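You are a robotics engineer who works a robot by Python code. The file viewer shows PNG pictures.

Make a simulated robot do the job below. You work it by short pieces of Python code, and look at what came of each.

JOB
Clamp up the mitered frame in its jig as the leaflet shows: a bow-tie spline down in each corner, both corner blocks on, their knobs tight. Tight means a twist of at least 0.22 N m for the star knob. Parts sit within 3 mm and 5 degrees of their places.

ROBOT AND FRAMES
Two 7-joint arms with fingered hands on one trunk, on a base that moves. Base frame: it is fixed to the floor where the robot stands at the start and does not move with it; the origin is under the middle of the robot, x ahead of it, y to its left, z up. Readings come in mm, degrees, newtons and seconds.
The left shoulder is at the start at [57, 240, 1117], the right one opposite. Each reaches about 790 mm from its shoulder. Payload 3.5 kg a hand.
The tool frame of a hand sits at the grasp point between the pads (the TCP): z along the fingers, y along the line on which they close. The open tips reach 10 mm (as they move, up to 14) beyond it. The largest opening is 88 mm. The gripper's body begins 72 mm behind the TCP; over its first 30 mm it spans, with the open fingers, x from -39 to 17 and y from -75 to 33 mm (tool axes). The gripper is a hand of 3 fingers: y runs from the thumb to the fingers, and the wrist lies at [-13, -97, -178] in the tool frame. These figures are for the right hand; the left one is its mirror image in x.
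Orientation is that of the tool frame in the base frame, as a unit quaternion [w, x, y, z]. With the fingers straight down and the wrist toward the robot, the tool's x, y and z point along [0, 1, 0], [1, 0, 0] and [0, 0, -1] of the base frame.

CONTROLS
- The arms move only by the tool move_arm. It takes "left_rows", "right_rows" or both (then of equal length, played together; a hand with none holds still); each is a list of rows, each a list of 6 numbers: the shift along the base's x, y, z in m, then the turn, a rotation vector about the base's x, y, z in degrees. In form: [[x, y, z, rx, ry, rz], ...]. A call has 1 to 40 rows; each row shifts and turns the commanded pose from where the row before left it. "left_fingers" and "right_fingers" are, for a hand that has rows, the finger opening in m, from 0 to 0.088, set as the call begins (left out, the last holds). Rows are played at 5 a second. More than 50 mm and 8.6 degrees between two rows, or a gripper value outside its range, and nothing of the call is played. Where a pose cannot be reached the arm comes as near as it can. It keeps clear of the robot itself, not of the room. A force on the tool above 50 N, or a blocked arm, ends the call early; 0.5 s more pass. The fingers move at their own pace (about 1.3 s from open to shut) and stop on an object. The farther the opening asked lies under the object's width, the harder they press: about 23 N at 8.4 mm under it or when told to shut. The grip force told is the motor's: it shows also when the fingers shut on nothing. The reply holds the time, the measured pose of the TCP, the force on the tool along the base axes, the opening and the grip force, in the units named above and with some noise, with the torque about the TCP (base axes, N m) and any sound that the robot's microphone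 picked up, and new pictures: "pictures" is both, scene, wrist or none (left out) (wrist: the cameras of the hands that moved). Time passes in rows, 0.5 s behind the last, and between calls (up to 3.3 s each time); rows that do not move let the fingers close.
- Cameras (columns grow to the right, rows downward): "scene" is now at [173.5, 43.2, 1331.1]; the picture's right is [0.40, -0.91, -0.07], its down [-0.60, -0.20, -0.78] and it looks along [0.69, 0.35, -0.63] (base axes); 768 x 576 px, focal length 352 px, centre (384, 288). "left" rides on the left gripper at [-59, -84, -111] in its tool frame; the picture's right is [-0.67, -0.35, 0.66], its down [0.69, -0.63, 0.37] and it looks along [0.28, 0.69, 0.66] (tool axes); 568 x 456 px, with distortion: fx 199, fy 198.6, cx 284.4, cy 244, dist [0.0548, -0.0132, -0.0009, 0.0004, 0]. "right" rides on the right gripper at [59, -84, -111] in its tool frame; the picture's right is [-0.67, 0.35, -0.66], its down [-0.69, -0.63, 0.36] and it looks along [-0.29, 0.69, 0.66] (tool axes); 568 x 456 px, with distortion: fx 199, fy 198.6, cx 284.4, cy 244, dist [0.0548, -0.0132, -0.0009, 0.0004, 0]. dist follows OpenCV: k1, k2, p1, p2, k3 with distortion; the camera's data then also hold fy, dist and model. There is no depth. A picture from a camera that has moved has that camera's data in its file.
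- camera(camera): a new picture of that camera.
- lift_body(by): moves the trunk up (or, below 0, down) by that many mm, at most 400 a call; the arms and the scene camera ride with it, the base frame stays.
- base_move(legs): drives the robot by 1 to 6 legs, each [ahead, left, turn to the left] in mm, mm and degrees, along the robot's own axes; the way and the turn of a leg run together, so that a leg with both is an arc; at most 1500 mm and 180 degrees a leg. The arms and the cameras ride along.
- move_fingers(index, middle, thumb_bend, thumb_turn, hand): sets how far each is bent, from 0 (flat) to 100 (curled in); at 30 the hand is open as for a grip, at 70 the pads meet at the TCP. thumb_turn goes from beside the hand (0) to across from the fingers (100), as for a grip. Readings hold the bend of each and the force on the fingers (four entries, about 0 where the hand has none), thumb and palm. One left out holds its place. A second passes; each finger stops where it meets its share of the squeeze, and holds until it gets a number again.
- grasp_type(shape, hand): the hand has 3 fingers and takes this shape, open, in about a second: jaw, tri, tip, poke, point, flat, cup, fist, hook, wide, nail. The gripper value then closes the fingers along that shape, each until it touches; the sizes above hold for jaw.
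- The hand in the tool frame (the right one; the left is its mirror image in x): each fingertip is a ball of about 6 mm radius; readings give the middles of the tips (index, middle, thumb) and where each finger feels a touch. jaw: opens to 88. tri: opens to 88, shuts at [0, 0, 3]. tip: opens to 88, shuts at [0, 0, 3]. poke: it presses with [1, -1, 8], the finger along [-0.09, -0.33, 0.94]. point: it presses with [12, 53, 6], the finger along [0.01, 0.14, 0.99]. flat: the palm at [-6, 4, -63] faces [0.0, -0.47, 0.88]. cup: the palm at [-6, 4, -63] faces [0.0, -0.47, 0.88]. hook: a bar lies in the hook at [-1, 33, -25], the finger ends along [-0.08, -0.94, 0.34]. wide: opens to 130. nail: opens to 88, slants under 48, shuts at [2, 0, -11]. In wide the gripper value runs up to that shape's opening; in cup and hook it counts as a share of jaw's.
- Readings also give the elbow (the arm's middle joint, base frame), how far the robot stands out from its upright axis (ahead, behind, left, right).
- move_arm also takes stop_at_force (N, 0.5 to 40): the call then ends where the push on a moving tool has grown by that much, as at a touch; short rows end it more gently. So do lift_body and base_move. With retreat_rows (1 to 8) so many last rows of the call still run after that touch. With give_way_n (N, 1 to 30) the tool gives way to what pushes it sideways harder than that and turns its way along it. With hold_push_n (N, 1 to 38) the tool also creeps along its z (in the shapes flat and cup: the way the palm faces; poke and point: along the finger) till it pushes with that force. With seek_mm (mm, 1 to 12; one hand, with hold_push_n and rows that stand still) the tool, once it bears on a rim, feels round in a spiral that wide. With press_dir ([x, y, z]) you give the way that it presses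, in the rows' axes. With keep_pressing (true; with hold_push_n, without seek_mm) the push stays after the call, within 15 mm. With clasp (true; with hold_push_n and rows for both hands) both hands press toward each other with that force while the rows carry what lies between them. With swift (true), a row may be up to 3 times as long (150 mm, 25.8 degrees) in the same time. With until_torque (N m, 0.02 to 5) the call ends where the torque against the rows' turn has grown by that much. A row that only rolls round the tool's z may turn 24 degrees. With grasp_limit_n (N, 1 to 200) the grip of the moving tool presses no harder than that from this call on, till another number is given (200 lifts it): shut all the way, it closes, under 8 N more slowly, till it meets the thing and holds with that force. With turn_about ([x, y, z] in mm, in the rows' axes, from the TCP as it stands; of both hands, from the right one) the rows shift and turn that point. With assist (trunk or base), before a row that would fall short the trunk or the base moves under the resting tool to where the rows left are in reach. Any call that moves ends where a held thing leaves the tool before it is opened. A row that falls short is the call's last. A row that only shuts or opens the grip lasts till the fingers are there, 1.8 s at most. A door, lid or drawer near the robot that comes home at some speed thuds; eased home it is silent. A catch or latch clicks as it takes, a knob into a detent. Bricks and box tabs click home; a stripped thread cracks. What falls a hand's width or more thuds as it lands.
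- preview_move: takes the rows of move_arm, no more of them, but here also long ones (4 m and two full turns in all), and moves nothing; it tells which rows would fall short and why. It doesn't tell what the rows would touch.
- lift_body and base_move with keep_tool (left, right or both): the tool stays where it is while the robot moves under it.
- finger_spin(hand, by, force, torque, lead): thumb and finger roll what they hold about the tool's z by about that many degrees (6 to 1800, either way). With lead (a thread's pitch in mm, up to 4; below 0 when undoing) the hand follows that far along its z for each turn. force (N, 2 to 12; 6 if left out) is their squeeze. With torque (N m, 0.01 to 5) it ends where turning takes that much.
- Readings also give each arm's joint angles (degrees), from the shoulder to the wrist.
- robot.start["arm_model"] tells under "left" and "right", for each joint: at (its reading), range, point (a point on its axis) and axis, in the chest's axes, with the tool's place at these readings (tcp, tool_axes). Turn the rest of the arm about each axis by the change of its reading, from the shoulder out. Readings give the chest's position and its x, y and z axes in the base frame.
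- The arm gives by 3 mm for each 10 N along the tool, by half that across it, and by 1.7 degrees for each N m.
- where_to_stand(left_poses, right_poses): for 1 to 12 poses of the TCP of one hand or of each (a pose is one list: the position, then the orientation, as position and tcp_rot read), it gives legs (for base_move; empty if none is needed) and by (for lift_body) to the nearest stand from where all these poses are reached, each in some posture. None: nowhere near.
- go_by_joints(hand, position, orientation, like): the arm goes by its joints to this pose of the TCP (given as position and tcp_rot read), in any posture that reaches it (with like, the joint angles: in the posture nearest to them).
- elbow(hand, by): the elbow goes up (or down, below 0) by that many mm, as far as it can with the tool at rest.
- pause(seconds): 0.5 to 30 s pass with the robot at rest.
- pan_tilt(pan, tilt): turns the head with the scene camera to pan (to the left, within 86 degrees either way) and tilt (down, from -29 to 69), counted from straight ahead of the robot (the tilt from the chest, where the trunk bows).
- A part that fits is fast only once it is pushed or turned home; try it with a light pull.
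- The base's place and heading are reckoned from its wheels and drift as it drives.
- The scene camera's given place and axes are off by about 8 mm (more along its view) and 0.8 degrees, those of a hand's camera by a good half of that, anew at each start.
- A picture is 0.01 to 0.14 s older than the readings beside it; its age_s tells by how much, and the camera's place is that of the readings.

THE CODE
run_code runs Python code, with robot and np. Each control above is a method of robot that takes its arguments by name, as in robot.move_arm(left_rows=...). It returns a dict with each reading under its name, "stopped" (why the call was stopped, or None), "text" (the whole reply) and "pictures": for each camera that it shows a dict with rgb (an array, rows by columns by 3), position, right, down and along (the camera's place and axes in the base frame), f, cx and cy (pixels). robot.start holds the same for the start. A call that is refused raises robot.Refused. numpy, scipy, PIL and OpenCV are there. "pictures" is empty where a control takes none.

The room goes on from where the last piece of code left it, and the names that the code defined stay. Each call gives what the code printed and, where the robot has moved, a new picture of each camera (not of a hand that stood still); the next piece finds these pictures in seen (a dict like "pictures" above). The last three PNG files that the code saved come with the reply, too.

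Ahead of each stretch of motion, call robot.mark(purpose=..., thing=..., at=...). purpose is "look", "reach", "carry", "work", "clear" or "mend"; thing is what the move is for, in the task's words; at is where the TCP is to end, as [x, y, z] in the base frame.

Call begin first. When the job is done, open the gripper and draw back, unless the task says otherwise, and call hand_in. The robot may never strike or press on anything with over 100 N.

Request:
begin()

```text
The code runs in /workdir/runs/start0.
time: 0.0
left_position: [365.9, 425.5, 1184.8]
left_tcp_rot: [0.0, 0.707, 0.707, -0.001]
left_ft_force: [0.6, -0.8, 0.3]
left_torque: [-0.04, 0.0, 0.01]
left_width: 87.7
left_grasp_force: 0.1
left_shape: jaw
left_bend: [30.0, 30.0, 30.0, 97.0]
left_finger forces: [0.0, 0.0, 0.1, 0.0, 0.0, 0.0]
left_fingertips: [[-4.8, 49.2, 2.7], [9.5, 50.1, 2.6], [0.2, -50.0, 1.0]]
left_joint angles: [-11.1, 96.9, 67.1, 111.4, 139.2, -118.4, 66.2]
left_elbow: [73.0, 535.9, 1176.3]
right_position: [338.1, 63.4, 1181.4]
right_tcp_rot: [-0.002, 0.707, 0.707, -0.001]
right_ft_force: [-0.2, -0.8, -0.7]
right_torque: [-0.03, -0.02, -0.01]
right_width: 87.6
right_grasp_force: 0.0
right_shape: jaw
right_bend: [30.0, 30.0, 30.0, 97.0]
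right_finger forces: [0.1, 0.1, 0.1, 0.1, 0.1, 0.0]
right_fingertips: [[5.2, 49.6, 2.0], [-9.0, 49.9, 3.3], [-0.3, -50.0, 0.9]]
right_joint angles: [144.7, 37.9, -74.9, 109.7, -115.3, 112.9, -113.0]
right_elbow: [282.8, -236.8, 1373.7]
trunk travel left (down, up): [-200.0, 255.0]
robot x, y, heading: [1.2, -4.3, -0.2]
stands out: [429.0, 230.0, 604.0, 302.0]
chest position: [23.9, 1.9, 1120.7]
chest axes: [[0.9849, -0.0003, -0.173], [0.0, 1.0, -0.0018], [0.173, 0.0018, 0.9849]]
head pan, tilt: [24.1, 29.7]
at 0 s; pictures: scene, right, left
```

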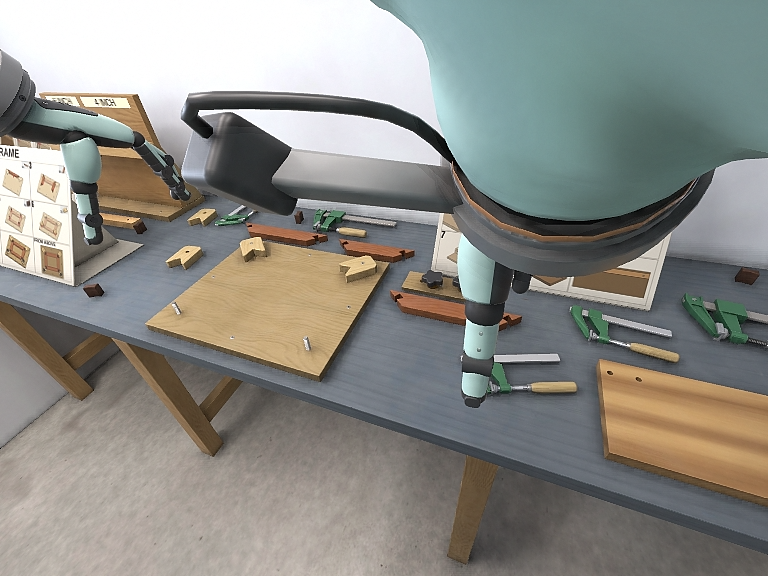

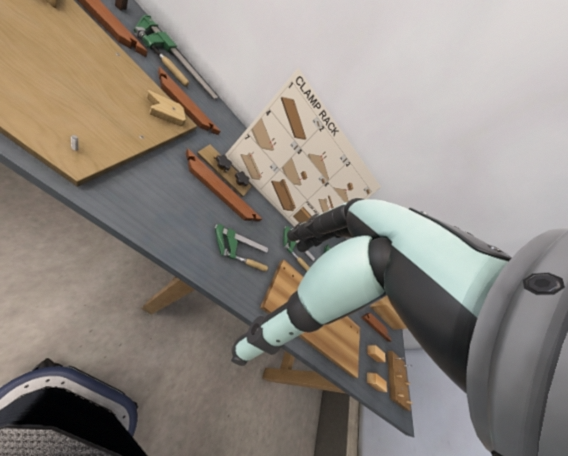

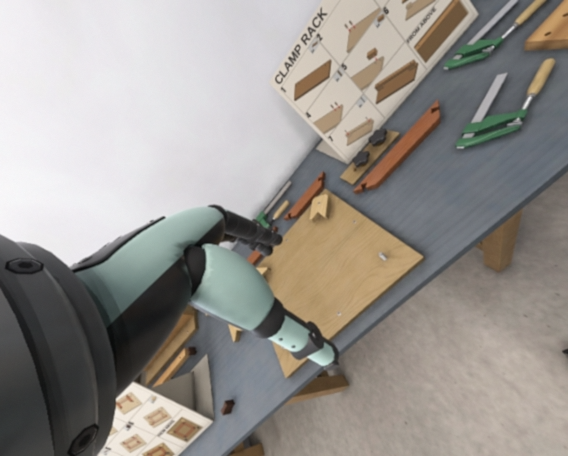

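```python
import numpy as np, cv2, json
from PIL import Image
print(robot.start.keys())
for k,v in robot.start['pictures'].items():
    print(k,{a:(b if a!='rgb' else b.shape) for a,b in v.items()})
print(robot.start['arm_model'])
print([m for m in dir(robot) if not m.startswith('_')])
P0=robot.start['pictures']
robot.mark(purpose="look",thing="leaflet",at=[365.9,425.5,1184.8])
r=robot.pan_tilt(pan=58,tilt=25)
print(r['text'])
S1=r['pictures']['scene']
def save(img,name,box=None,s=2):
    if box is not None:
        img=img[box[1]:box[3],box[0]:box[2]]
    img=cv2.resize(img,None,fx=s,fy=s,interpolation=cv2.INTER_CUBIC)
    Image.fromarray(img).save(name)
save(S1['rgb'],'a.png',s=2)
```

```text
dict_keys(['stopped', 'text', 'time', 'left_position', 'left_tcp_rot', 'left_ft_force', 'left_torque', 'left_width', 'left_grasp_force', 'left_shape', 'left_bend', 'left_finger forces', 'left_fingertips', 'left_joint angles', 'left_elbow', 'right_position', 'right_tcp_rot', 'right_ft_force', 'right_torque', 'right_width', 'right_grasp_force', 'right_shape', 'right_bend', 'right_finger forces', 'right_fingertips', 'right_joint angles', 'right_elbow', 'trunk travel left (down, up)', 'robot x, y, heading', 'stands out', 'chest position', 'chest axes', 'head pan, tilt', 'pictures', 'arm_model'])
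scene {'position': array([ 173.5,   43.2, 1331.1]), 'right': array([ 0.4025, -0.9128, -0.0691]), 'down': array([-0.5958, -0.2039, -0.7768]), 'along': array([ 0.695 ,  0.3538, -0.6259]), 'f': 352.2, 'cx': 384.0, 'cy': 288.0, 'age_s': 0.045, 'rgb': (576, 768, 3)}
right {'position': array([ 252.4,  123.6, 1292.4]), 'right': array([ 0.3506, -0.6693,  0.655 ]), 'down': array([-0.6293, -0.6864, -0.3646]), 'along': array([ 0.6936, -0.2843, -0.6618]), 'f': 199.0, 'cx': 284.4, 'cy': 244.0, 'fy': 198.6, 'dist': array([ 0.0548, -0.0132, -0.0009,  0.0004,  0.    ]), 'model': 'radial', 'age_s': 0.041, 'rgb': (456, 568, 3)}
left {'position': array([ 279.3,  368.5, 1297.2]), 'right': array([-0.3491, -0.6711, -0.6541]), 'down': array([-0.6295,  0.6849, -0.3668]), 'along': array([ 0.6941,  0.2838, -0.6616]), 'f': 199.0, 'cx': 284.4, 'cy': 244.0, 'fy': 198.6, 'dist': array([ 0.0548, -0.0132, -0.0009,  0.0004,  0.    ]), 'model': 'radial', 'age_s': 0.02, 'rgb': (456, 568, 3)}
{'left': {'at': [-11.12, 96.93, 67.1, 111.37, 139.24, -118.41, 66.19], 'range': [[-66.0, 170.0], [-23.0, 147.0], [-147.0, 147.0], [2.0, 144.0], [-164.0, 164.0], [-164.0, 164.0], [-172.0, 172.0]], 'point': [[37.3, 171.0, 1.2], [33.4, 238.3, 1.6], [30.3, 327.8, 13.0], [38.9, 534.4, 63.4], [92.2, 519.8, 141.8], [195.2, 434.2, 282.7], [235.4, 434.3, 245.2]], 'axis': [[0.001, -0.9548, -0.2972], [0.9816, 0.0576, -0.1819], [0.0349, -0.9915, -0.1256], [0.8312, 0.0986, -0.5471], [-0.5294, 0.4406, -0.725], [-0.9059, -0.3487, -0.2403], [-0.7323, -0.0013, 0.681]], 'slides': [False, False, False, False, False, False, False], 'tcp': [321.7, 421.8, 124.5], 'tool_axes': [[0.0004, 1.0, 0.0023], [0.9846, -0.0008, 0.175], [0.175, 0.0022, -0.9846]]}, 'right': {'at': [144.74, 37.87, -74.95, 109.71, -115.31, 112.88, -112.99], 'range': [[-66.0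, 170.0], [-23.0, 147.0], [-147.0, 147.0], [2.0, 144.0], [-164.0, 164.0], [-164.0, 164.0], [-172.0, 172.0]], 'point': [[37.4, -175.0, 0.6], [48.8, -231.8, 35.0], [97.4, -242.0, 110.5], [210.4, -237.2, 290.7], [206.9, -142.0, 301.5], [168.8, 46.5, 273.1], [209.0, 46.7, 235.5]], 'axis': [[-0.0004, -0.9559, 0.2938], [0.8179, -0.1694, -0.5499], [0.5382, -0.113, 0.8352], [-0.8427, -0.0908, 0.5308], [-0.1964, 0.9696, -0.1461], [-0.1787, 0.3406, -0.9231], [0.731, 0.0026, -0.6824]], 'slides': [False, False, False, False, False, False, False], 'tcp': [294.9, 59.8, 114.7], 'tool_axes': [[-0.001, 1.0, 0.0027], [0.9849, 0.0005, 0.1731], [0.1731, 0.0029, -0.9849]]}}
['Refused', 'start']
time: 1.2
left_position: [365.0, 425.9, 1185.0]
left_tcp_rot: [-0.001, 0.707, 0.707, -0.002]
left_ft_force: [-0.2, 0.7, -0.4]
left_torque: [0.01, 0.01, 0.01]
left_width: 87.7
left_grasp_force: 0.1
left_shape: jaw
left_bend: [30.0, 30.0, 30.0, 97.0]
left_finger forces: [0.0, 0.0, 0.1, 0.1, 0.0, 0.0]
left_fingertips: [[-4.8, 49.2, 2.7], [9.5, 50.1, 2.6], [0.2, -50.0, 1.0]]
left_joint angles: [-11.1, 97.0, 67.1, 111.3, 139.3, -118.4, 66.3]
left_elbow: [73.9, 535.4, 1176.9]
right_position: [338.4, 63.5, 1181.6]
right_tcp_rot: [-0.002, 0.707, 0.707, -0.002]
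right_ft_force: [0.3, 0.5, 0.3]
right_torque: [-0.02, -0.01, 0.01]
right_width: 87.6
right_grasp_force: 0.0
right_shape: jaw
right_bend: [30.0, 30.0, 30.0, 97.0]
right_finger forces: [0.1, 0.1, 0.0, 0.0, 0.1, 0.0]
right_fingertips: [[5.2, 49.6, 2.0], [-9.0, 49.9, 3.3], [-0.3, -50.0, 0.9]]
right_joint angles: [144.8, 37.8, -75.0, 109.5, -115.2, 112.9, -113.2]
right_elbow: [281.0, -235.1, 1373.9]
trunk travel left (down, up): [-200.0, 255.0]
robot x, y, heading: [1.2, -4.3, -0.2]
stands out: [429.0, 230.0, 604.0, 302.0]
chest position: [23.9, 1.9, 1120.7]
chest axes: [[0.9849, -0.0003, -0.173], [0.0, 1.0, -0.0018], [0.173, 0.0017, 0.9849]]
head pan, tilt: [41.1, 27.3]
cut short: leg 1
at 1 s; pictures: scene, a.png
```

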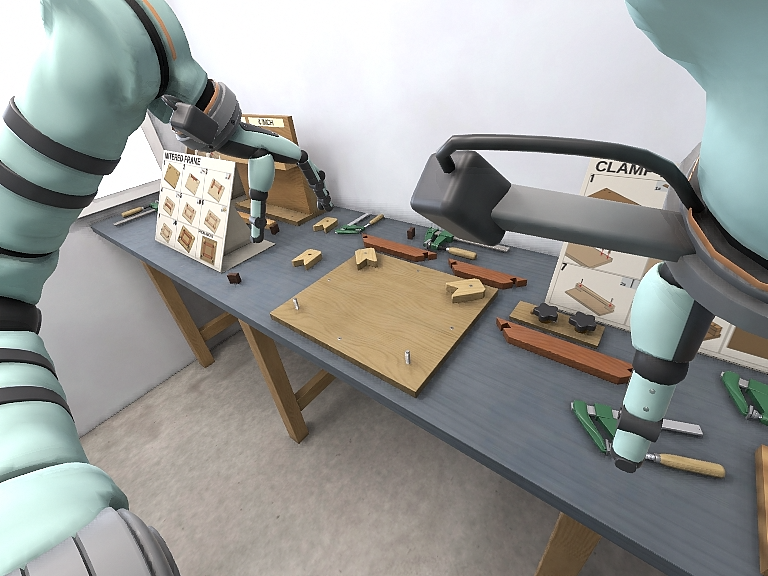

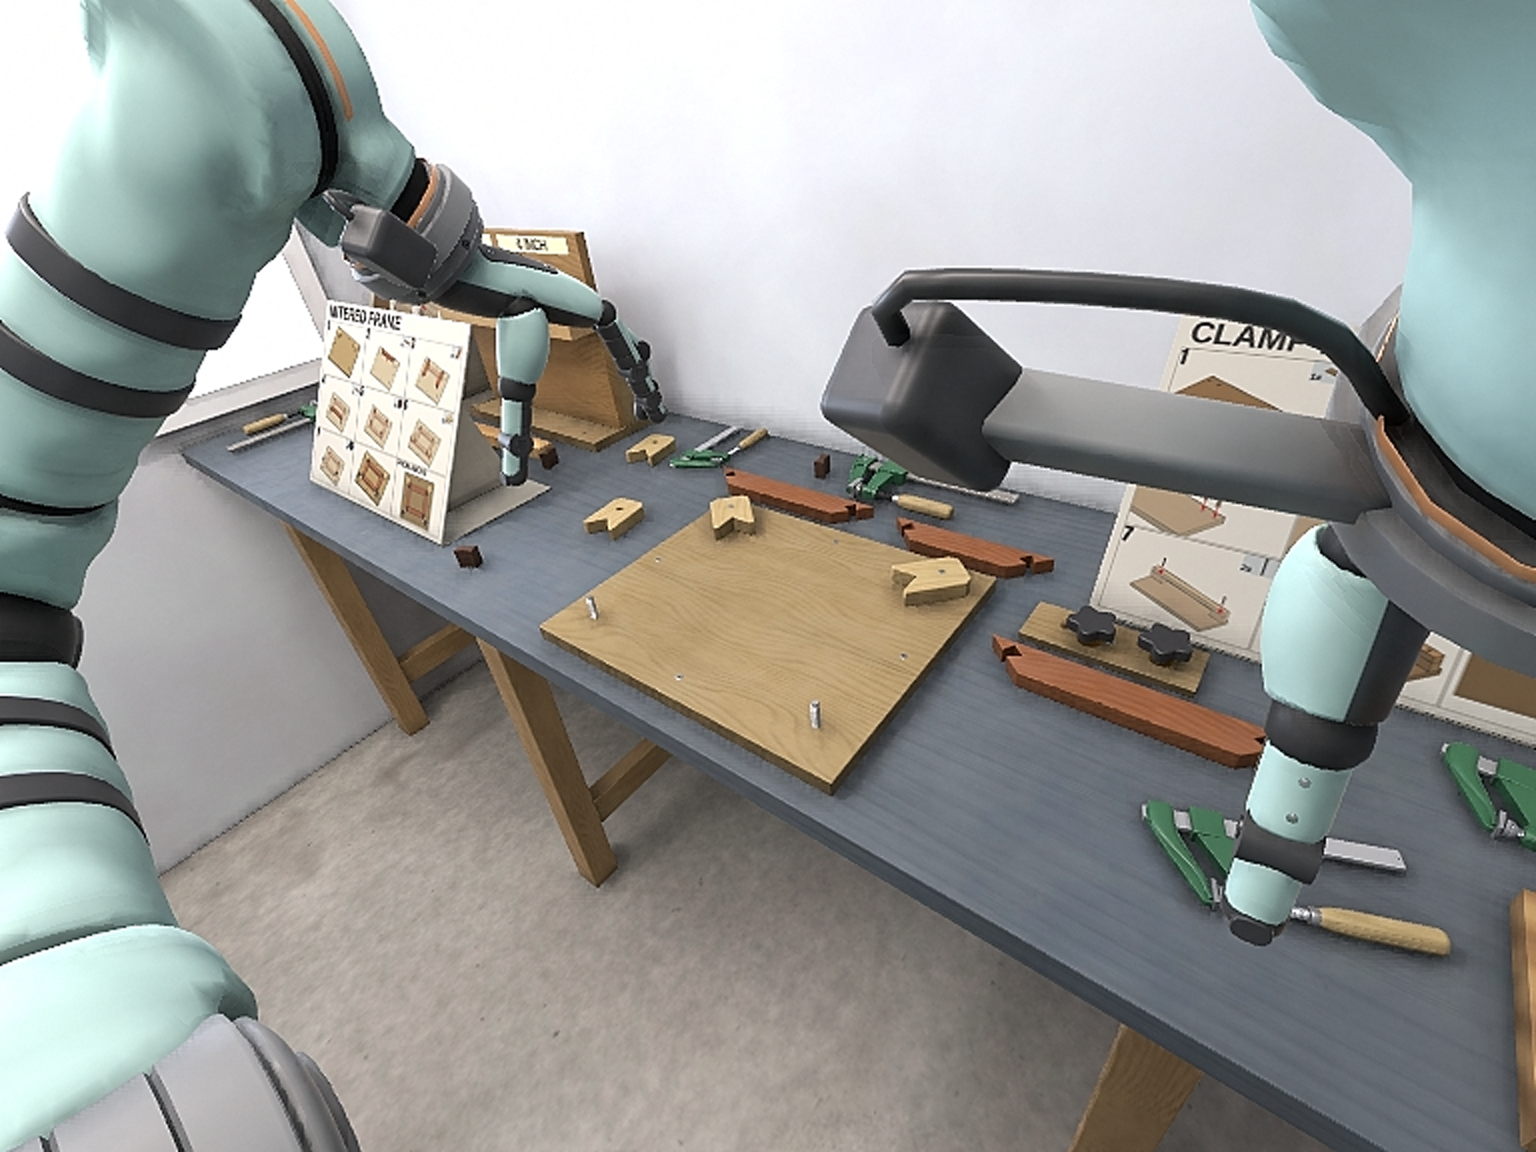

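```python
S2=robot.camera(camera='scene')['pictures']['scene']
print({a:(b if a!='rgb' else b.shape) for a,b in S2.items()})
print({a:(b if a!='rgb' else b.shape) for a,b in S1.items()})
save(S2['rgb'],'a.png',(145,140,245,280),s=8)
save(P0['left']['rgb'],'b.png',(90,90,470,456),s=3)
save(P0['scene']['rgb'],'c.png',(0,130,420,400),s=3.5)
```

```text
{'position': array([ 159.5,   68.6, 1337.8]), 'right': array([ 0.6474, -0.7538, -0.1124]), 'down': array([-0.4939, -0.3026, -0.8152]), 'along': array([ 0.5805,  0.5832, -0.5682]), 'f': 352.2, 'cx': 384.0, 'cy': 288.0, 'age_s': 0.044, 'rgb': (576, 768, 3)}
{'position': array([ 159.5,   68.6, 1337.8]), 'right': array([ 0.6474, -0.7538, -0.1124]), 'down': array([-0.4939, -0.3026, -0.8152]), 'along': array([ 0.5805,  0.5832, -0.5682]), 'f': 352.2, 'cx': 384.0, 'cy': 288.0, 'age_s': 0.044, 'rgb': (576, 768, 3)}
at 1 s; pictures: a.png, b.png, c.png
```

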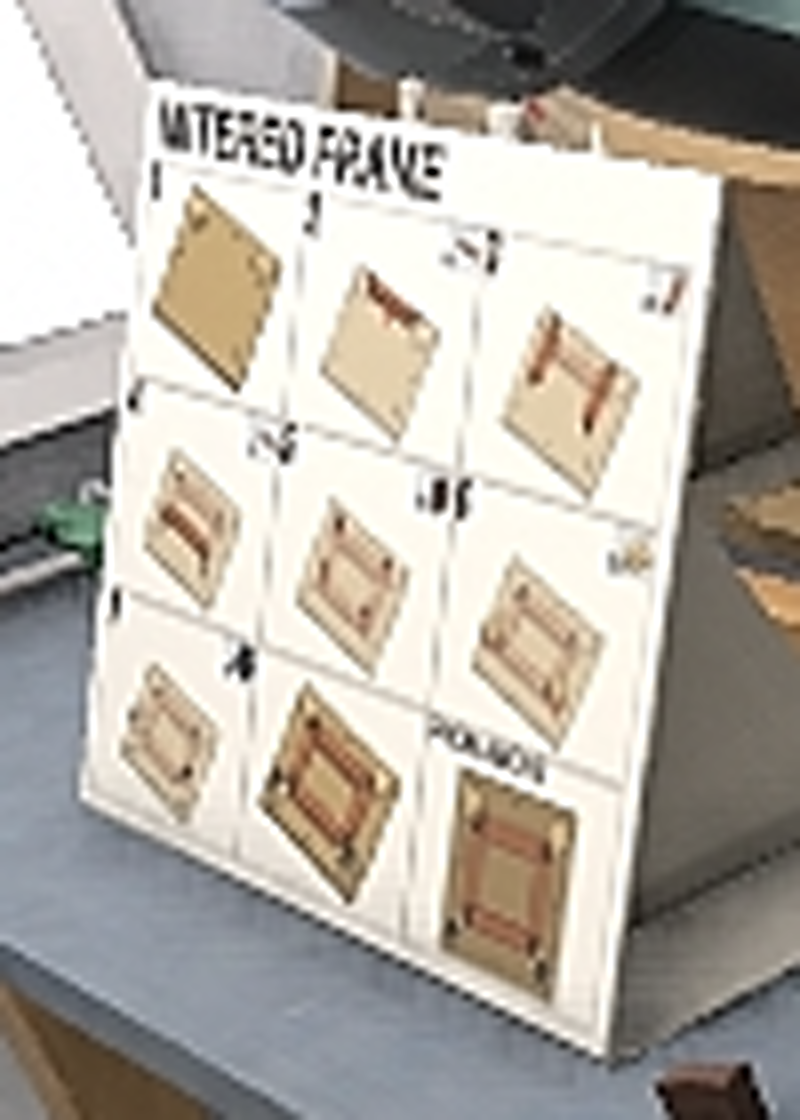

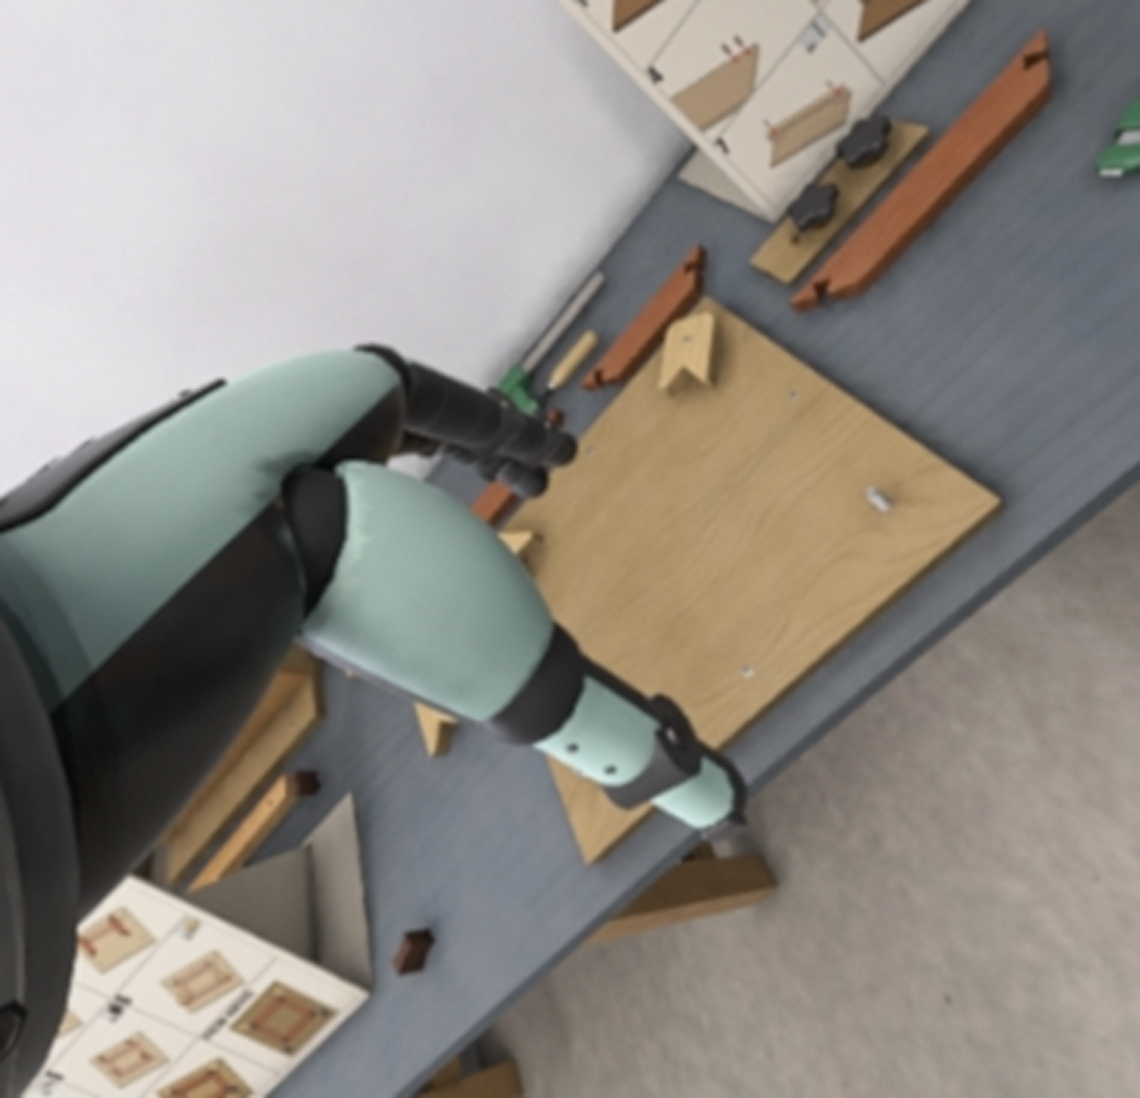

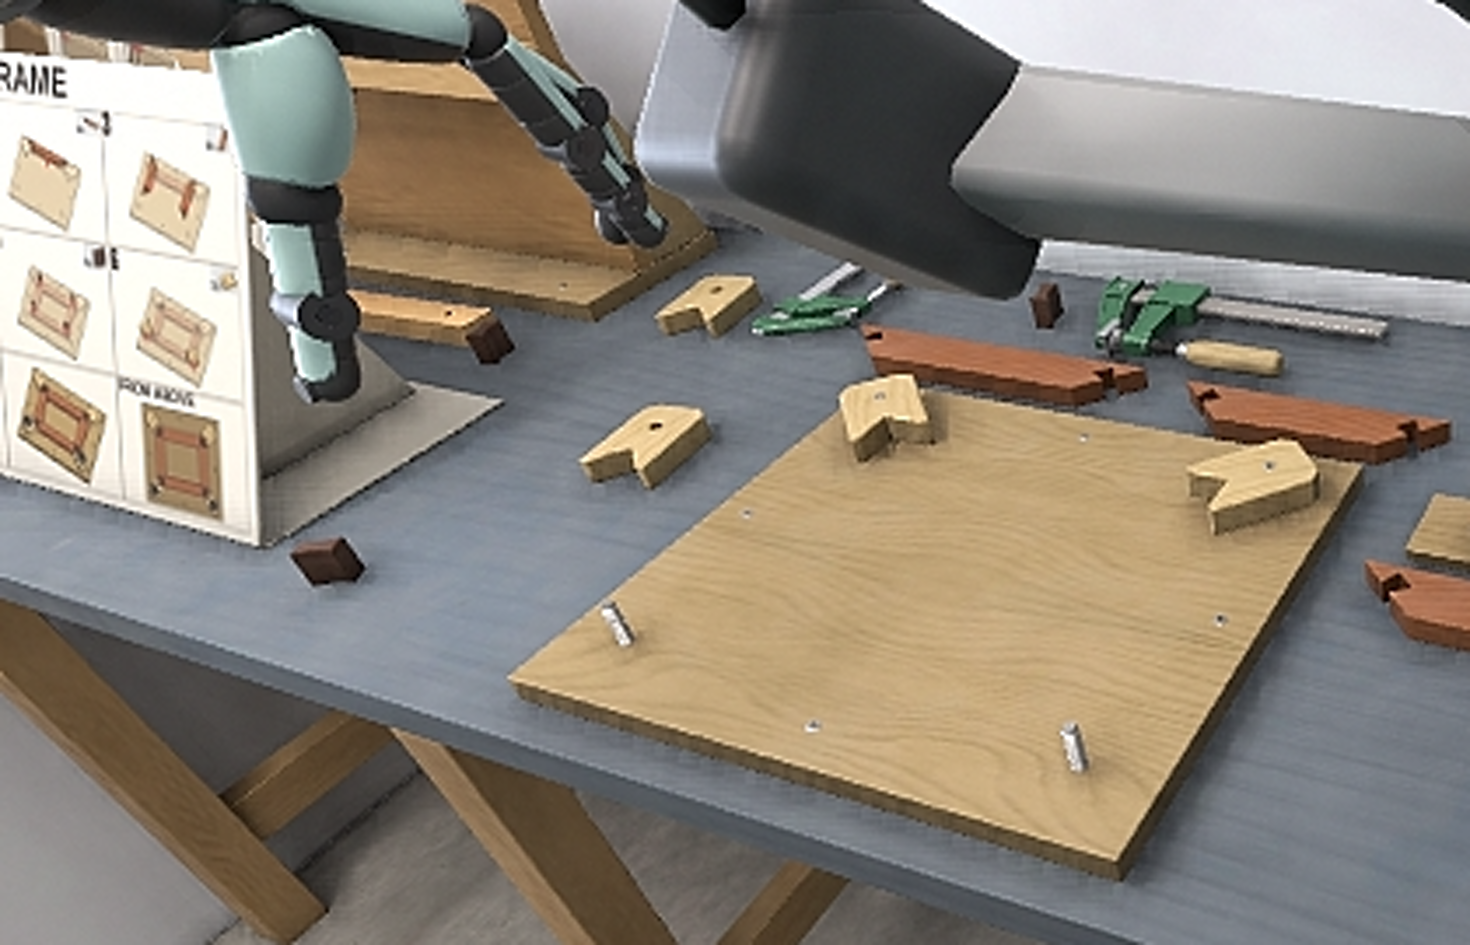

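```python
from scipy.spatial.transform import Rotation as Rot
from scipy.optimize import least_squares
def Kd(c):
    K=np.array([[c['f'],0,c['cx']],[0,c.get('fy',c['f']),c['cy']],[0,0,1.]])
    d=np.array(c.get('dist',np.zeros(5)),float)
    return K,d
def Rc(c):
    M=np.stack([c['right'],c['down'],c['along']],1)
    U,_,Vt=np.linalg.svd(M); return U@Vt
def ray(c,uv):
    K,d=Kd(c)
    p=cv2.undistortPointsIter(np.array(uv,float).reshape(-1,1,2),K,d,None,None,(3,50,1e-9)).reshape(2)
    v=Rc(c)@np.array([p[0],p[1],1]); return v/np.linalg.norm(v)
def onz(c,uv,z):
    v=ray(c,uv); o=np.array(c['position'],float); return o+v*(z-o[2])/v[2]
def proj(c,X):
    X=np.array(X,float).reshape(-1,3)
    K,d=Kd(c); Xc=(X-c['position'])@Rc(c)
    x=Xc[:,0]/Xc[:,2]; y=Xc[:,1]/Xc[:,2]; r2=x*x+y*y
    k=1+d[0]*r2+d[1]*r2**2+d[4]*r2**3
    xd=x*k+2*d[2]*x*y+d[3]*(r2+2*x*x); yd=y*k+d[2]*(r2+2*y*y)+2*d[3]*x*y
    return np.stack([K[0,0]*xd+K[0,2],K[1,1]*yd+K[1,2]],1)
def tri(obs):
    A=np.zeros((3,3)); b=np.zeros(3)
    for c,uv in obs:
        v=ray(c,uv); M=np.eye(3)-np.outer(v,v); A+=M; b+=M@c['position']
    X=np.linalg.solve(A,b)
    return X,[np.round(proj(c,X)[0]-uv,1) for c,uv in obs]
np.set_printoptions(precision=1,suppress=True,linewidth=160)
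s0,l0,r0=P0['scene'],P0['left'],P0['right']
# jig corners
print('NR',tri([(s0,(320,376)),(l0,(423,256.5)),(r0,(79,180)),(S1,(416,391))]))
print('NL',tri([(s0,(146,324)),(l0,(287,376)),(S1,(270.5,313.5))]))
print('FR',tri([(s0,(389,262.5)),(l0,(326,188.5)),(r0,(196,125)),(S1,(498,288))]))
save(r0['rgb'],'a.png',(230,200,440,450),s=5)
save(r0['rgb'],'b.png',(60,0,300,280),s=4.5)
save(s0['rgb'],'c.png',(380,220,768,520),s=3.5)
```

```text
NR (array([441.8, 318.4, 869.9]), [array([-4.5, -0.5]), array([-1.7, -1.9]), array([7. , 6.3]), array([-3.2, -1.2])])
NL (array([417.1, 697.2, 878.3]), [array([-2.7,  1.7]), array([-0.2, -5.4]), array([-2.2,  0.4])])
FR (array([775. , 340.5, 868. ]), [array([-3.8, -0.2]), array([-0.7, -0.6]), array([4.4, 6. ]), array([-3.2, -1.5])])
at 1 s; pictures: a.png, b.png, c.png
```

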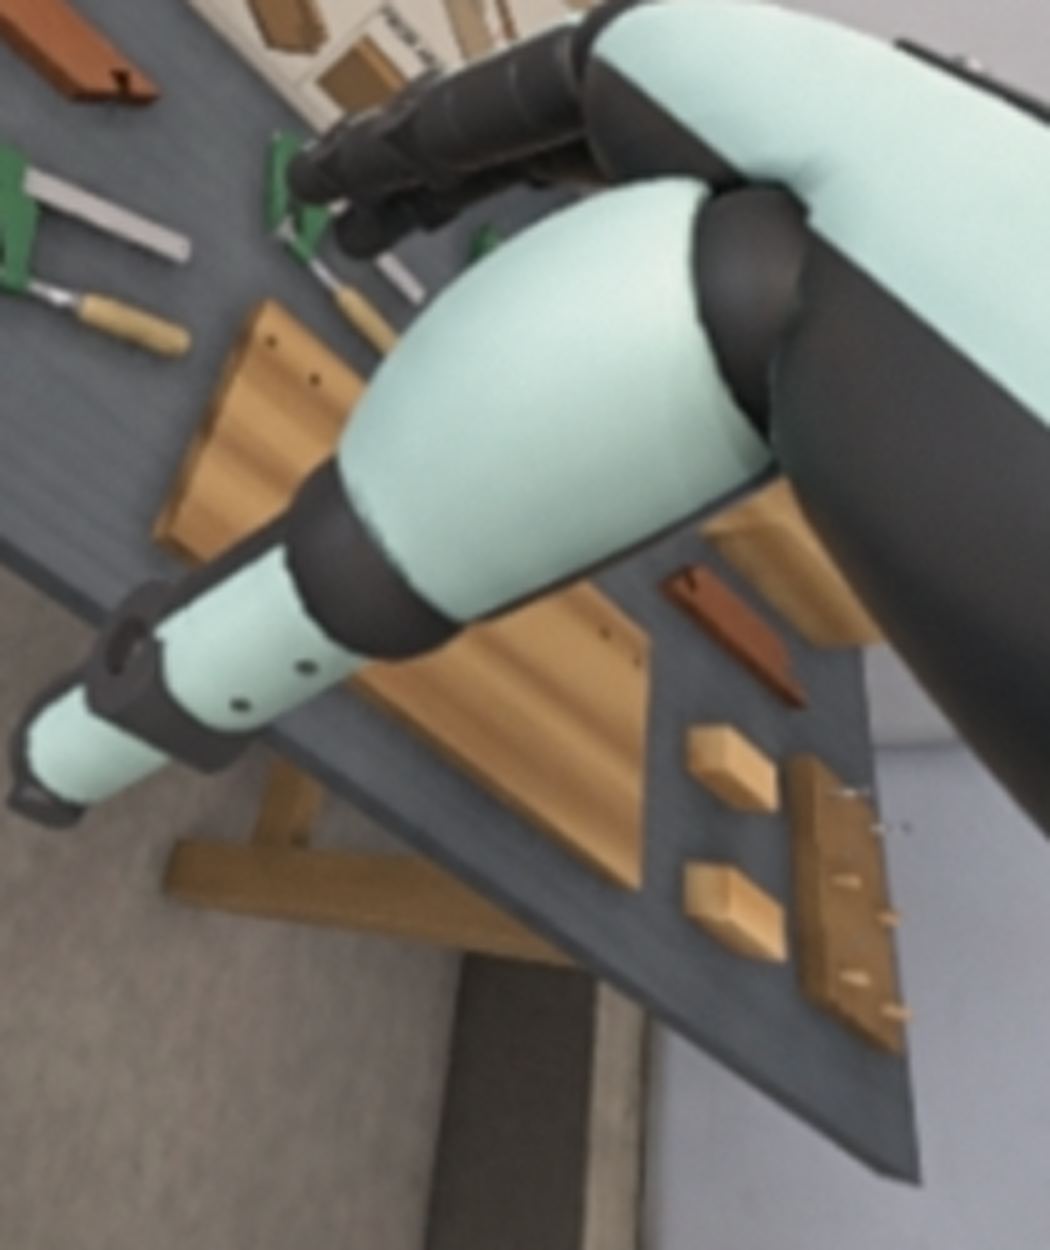

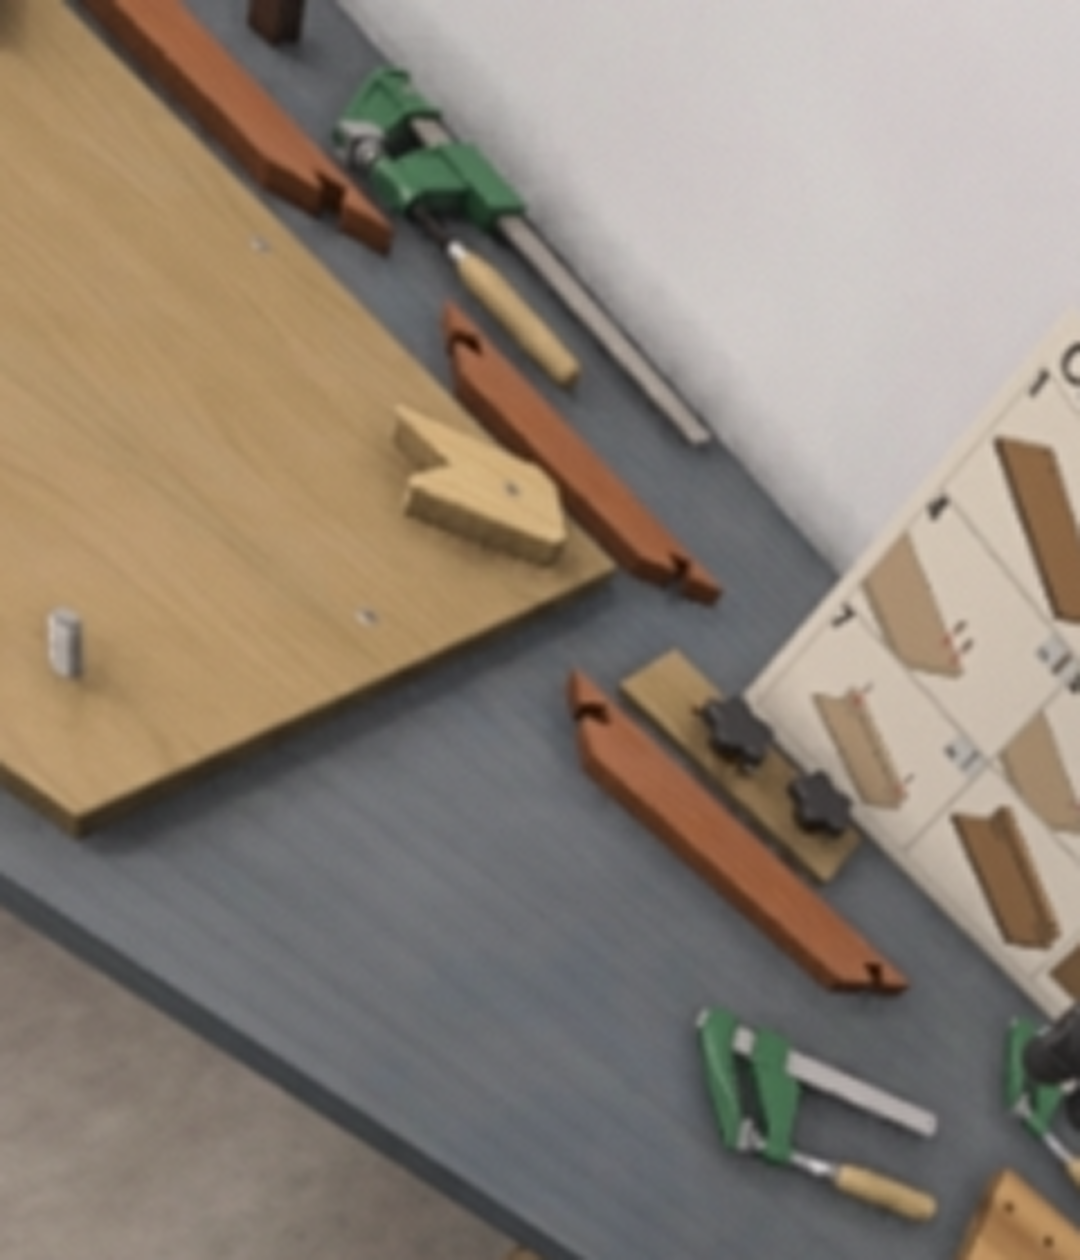

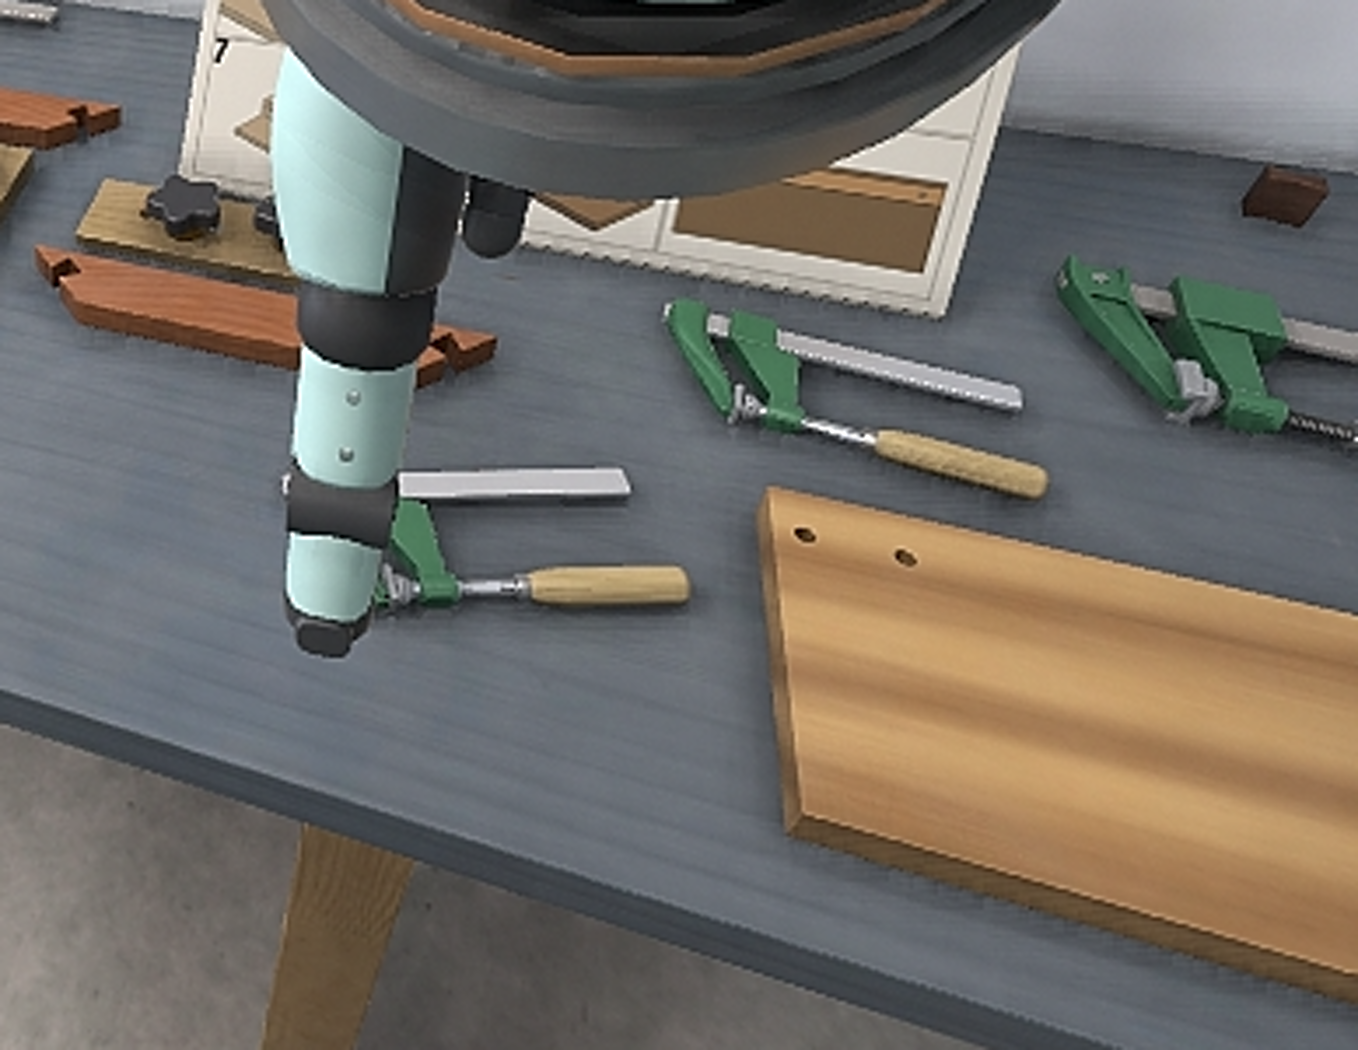

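```python
def pr(n,c,uv,z): 
    p=onz(c,uv,z); print(n,p); return p
zt=872
def cc(x,y): return (x/3.5,130+y/3.5)
for n,uv in dict(NL=cc(510,679),NR=cc(1119,861),FR=cc(1362,465),studL=cc(627,643),studR=cc(1078,770)).items(): pr(n,s0,uv,zt)
for n,uv in dict(notchL=cc(888,418),notchR=cc(1226,480)).items(): pr(n,s0,uv,zt+15)
for n,uv in dict(r1a=cc(860,326),r1b=cc(1147,369),r2a=cc(1187,383),r2b=cc(1450,422),spA=cc(327,550),spB=cc(490,333),spC=cc(1047,290),blkA=cc(655,426),blkB=cc(717,289)).items(): pr(n,s0,uv,zt+3)
def c2(x,y): return (380+x/3.5,220+y/3.5)
for n,uv in dict(r3a=c2(37,248),r3b=c2(497,338),spD=c2(1285,180),knob=c2(185,195)).items(): pr(n,s0,uv,zt+3)
def c3(x,y): return (230+x/5,200+y/5)
for n,uv in dict(r4a=c3(660,580),r4b=c3(805,700)).items(): pr(n,r0,uv,zt+3)
robot.mark(purpose="look",thing="frame rail and spline at the right",at=[338,63,1181])
r=robot.pan_tilt(pan=-35,tilt=30)
print(r['head pan, tilt'],r['stopped'])
S3=r['pictures']['scene']
save(S3['rgb'],'a.png',s=2)
```

```text
NL [425.7 705.8 872. ]
NR [442.3 310.2 872. ]
FR [770.7 328.4 872. ]
studL [471.8 664.8 872. ]
studR [482.5 359.3 872. ]
notchL [700.4 658.4 887. ]
notchR [709.4 394.3 887. ]
r1a [820.7 793.6 875. ]
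r1b [831.3 527.8 875. ]
r2a [822.7 488.8 875. ]
r2b [831.9 289.8 875. ]
spA [466.6 934.  875. ]
spB [ 715.8 1104.6  875. ]
spC [919.2 677.9 875. ]
blkA [651.3 839.  875. ]
blkB [837.5 969.3 875. ]
r3a [675.8 284.5 875. ]
r3b [685.9  30.2 875. ]
spD [ 959.2 -355.7  875. ]
knob [752.  218.9 875. ]
r4a [ 718.3 -484.5  875. ]
r4b [ 744.6 -690.8  875. ]
[-8.0, 29.0] None
at 3 s; pictures: scene, a.png
```

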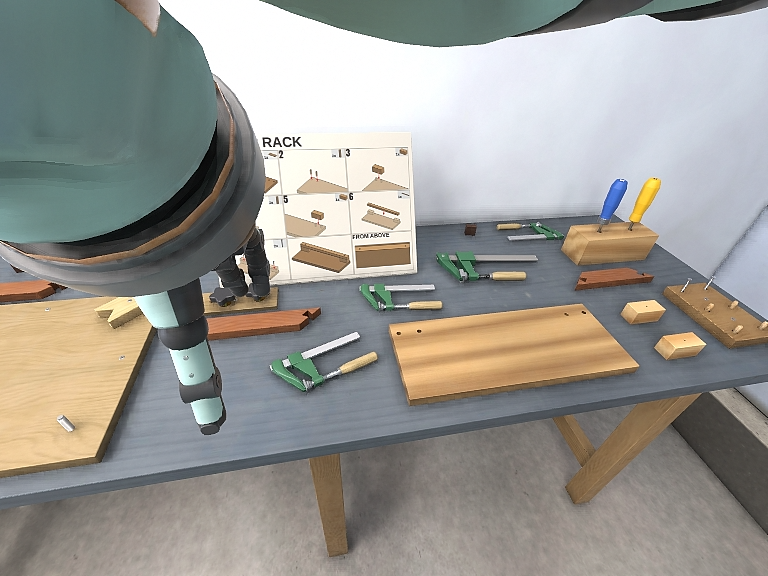

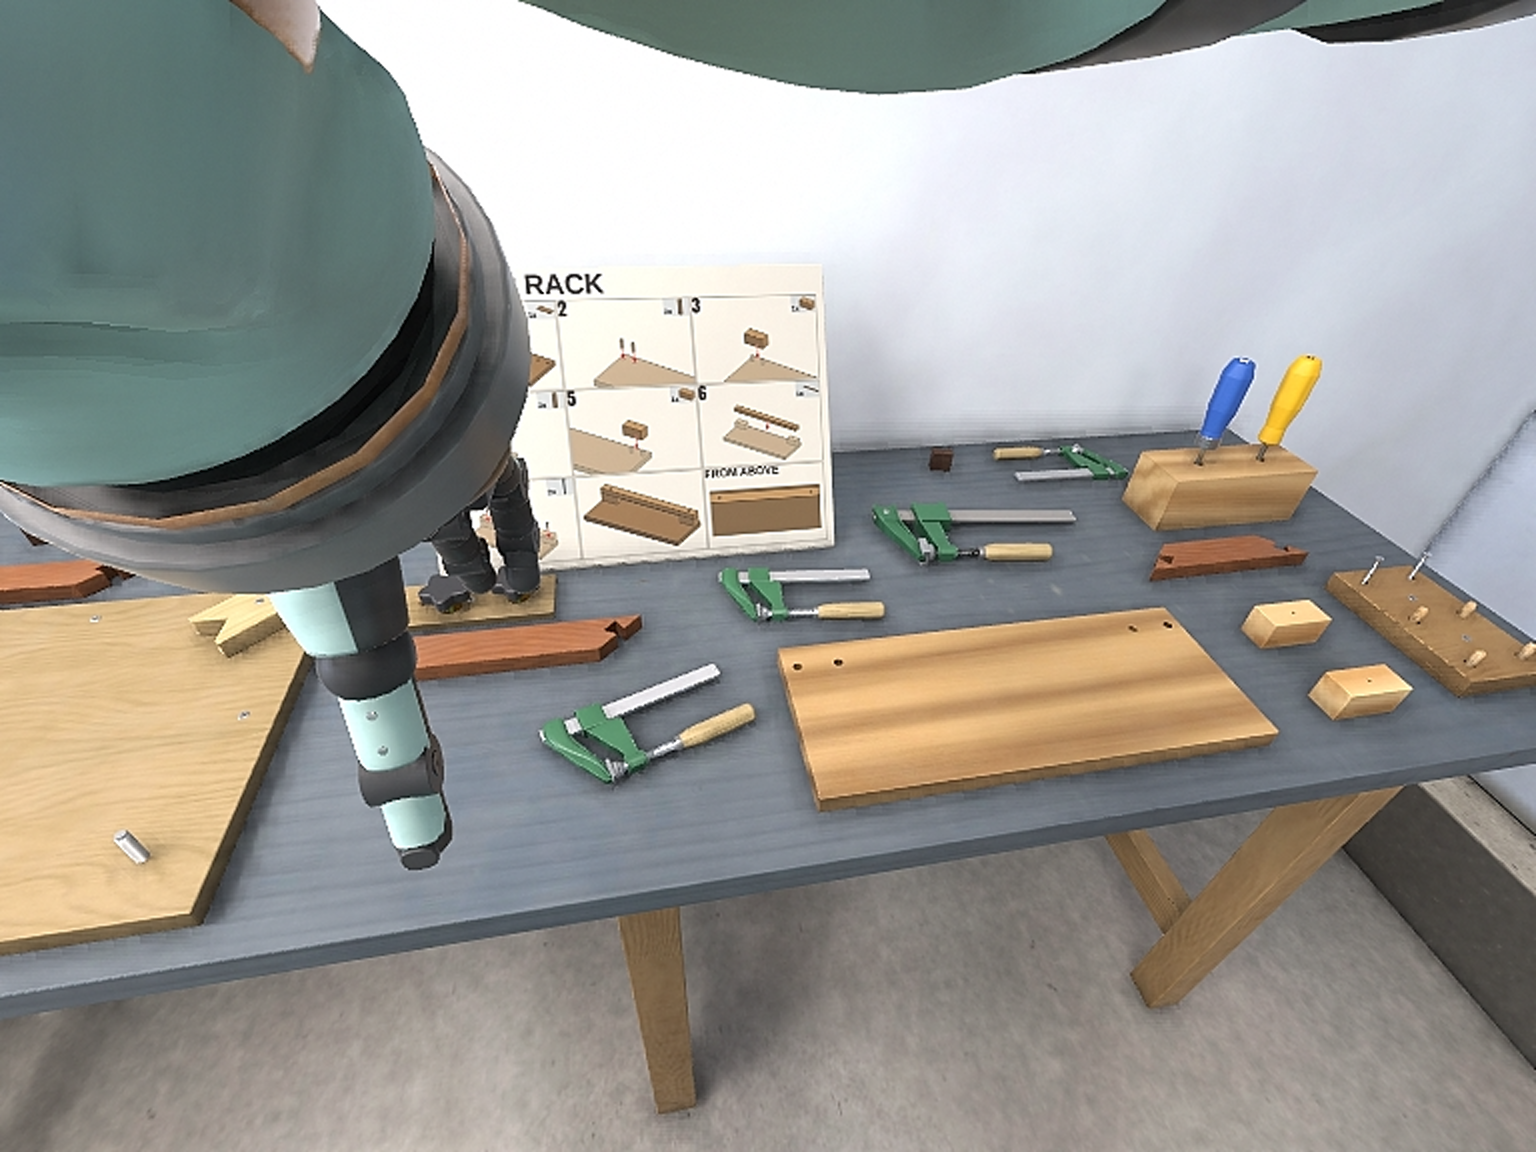

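```python
AM=robot.start['arm_model']
def Ryaw(yaw,tilt=0,roll=0):
    # fingers down; tool y along base x turned by yaw; tilt>0 leans finger tips away (toward tool y)
    R0=np.array([[0,1,0],[1,0,0],[0,0,-1.]]).T
    return Rot.from_euler('z',yaw,degrees=True).as_matrix()@Rot.from_euler('y',-tilt,degrees=True).as_matrix()@Rot.from_euler('x',roll,degrees=True).as_matrix()@R0
def q_of(R):
    x,y,z,w=Rot.from_matrix(R).as_quat(); return [float(w),float(x),float(y),float(z)]
def R_of(q): return Rot.from_quat([q[1],q[2],q[3],q[0]]).as_matrix()
def rodr(a,t):
    K=np.array([[0,-a[2],a[1]],[a[2],0,-a[0]],[-a[1],a[0],0]]); return np.eye(3)+np.sin(t)*K+(1-np.cos(t))*K@K
def fk(h,q,full=False):
    m=AM[h]; R=np.eye(3); t=np.zeros(3); pts=[]; axs=[]
    for i in range(7):
        a=np.array(m['axis'][i]); a/=np.linalg.norm(a); p=np.array(m['point'][i])
        pts.append(R@p+t); axs.append(R@a)
        Ri=rodr(a,np.radians(q[i]-m['at'][i])); t=R@(p-Ri@p)+t; R=R@Ri
    P=R@np.array(m['tcp'])+t; Rt=R@np.array(m['tool_axes']).T
    return (P,Rt,np.array(pts),np.array(axs)) if full else (P,Rt)
def ik(h,P,R,q0,it=60):
    lo,hi=np.array(AM[h]['range']).T; lo=lo+3; hi=hi-3; q=np.clip(np.array(q0,float),lo,hi)
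    for k in range(it):
        p,r,pts,axs=fk(h,q,True)
        e=np.r_[(P-p)/200,Rot.from_matrix(R@r.T).as_rotvec()]
        if np.linalg.norm(e)<1e-3: break
        J=np.vstack([np.cross(axs,p-pts).T/200,axs.T])
        for _ in range(2):
            dq=J.T@np.linalg.solve(J@J.T+0.003*np.eye(6),e)
            blk=((q<=lo)&(dq<0))|((q>=hi)&(dq>0))
            if not blk.any(): break
            J[:,blk]=0
        dq=np.degrees(dq); dq*=min(1,20/max(1e-9,np.abs(dq).max())); q=np.clip(q+dq,lo,hi)
    return q,np.linalg.norm(e)
st=robot.start
Cp=np.array(st['chest position']); Cr=np.array(st['chest axes']).T
for h in ('left','right'):
    p,r=fk(h,st[h+'_joint angles']); print(Cp+Cr@p, st[h+'_position'])
def wts(**k):
    try:
        r=robot.where_to_stand(**k); return r.get('text',r) if isinstance(r,dict) else r
    except robot.Refused as e: return 'REF '+str(e)
def pose(p,yaw,tilt=0,roll=0): return [float(v) for v in p]+q_of(Ryaw(yaw,tilt,roll))
print('r4',wts(right_poses=[pose([740,-590,865],0),pose([740,-590,960],0)]))
print('D',wts(right_poses=[pose([960,-355,870],0),pose([960,-355,960],0)]))
print('r1',wts(left_poses=[pose([810,660,865],0),pose([690,525,880],0)]))
print('r3 180',wts(right_poses=[pose([665,157,865],0),pose([530,515,880],180)]))
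print('r3 180b',wts(right_poses=[pose([665,157,865],180),pose([530,515,880],0)]))
print('r3 180 left',wts(left_poses=[pose([530,515,880],180)]))
print('r3 180 right',wts(right_poses=[pose([530,515,880],180)]))
```

```text
[ 362.3  423.9 1186.9] [365.9, 425.5, 1184.8]
[ 334.2   61.8 1182.7] [338.1, 63.4, 1181.4]
r4 legs: [[225.0, -75.0, 0.0]]
by: 0.0
D legs: [[225.0, -150.0, 0.0], [0.0, 0.0, 15.0]]
by: -100.0
r1 legs: [[225.0, 225.0, 0.0]]
by: -100.0
r3 180 legs: [[300.0, 375.0, 0.0]]
by: 0.0
r3 180b legs: [[225.0, 375.0, 0.0]]
by: 0.0
r3 180 left legs: [[150.0, 75.0, 0.0]]
by: 0.0
r3 180 right legs: [[300.0, 375.0, 0.0]]
by: 0.0
at 3 s; pictures: scene
```

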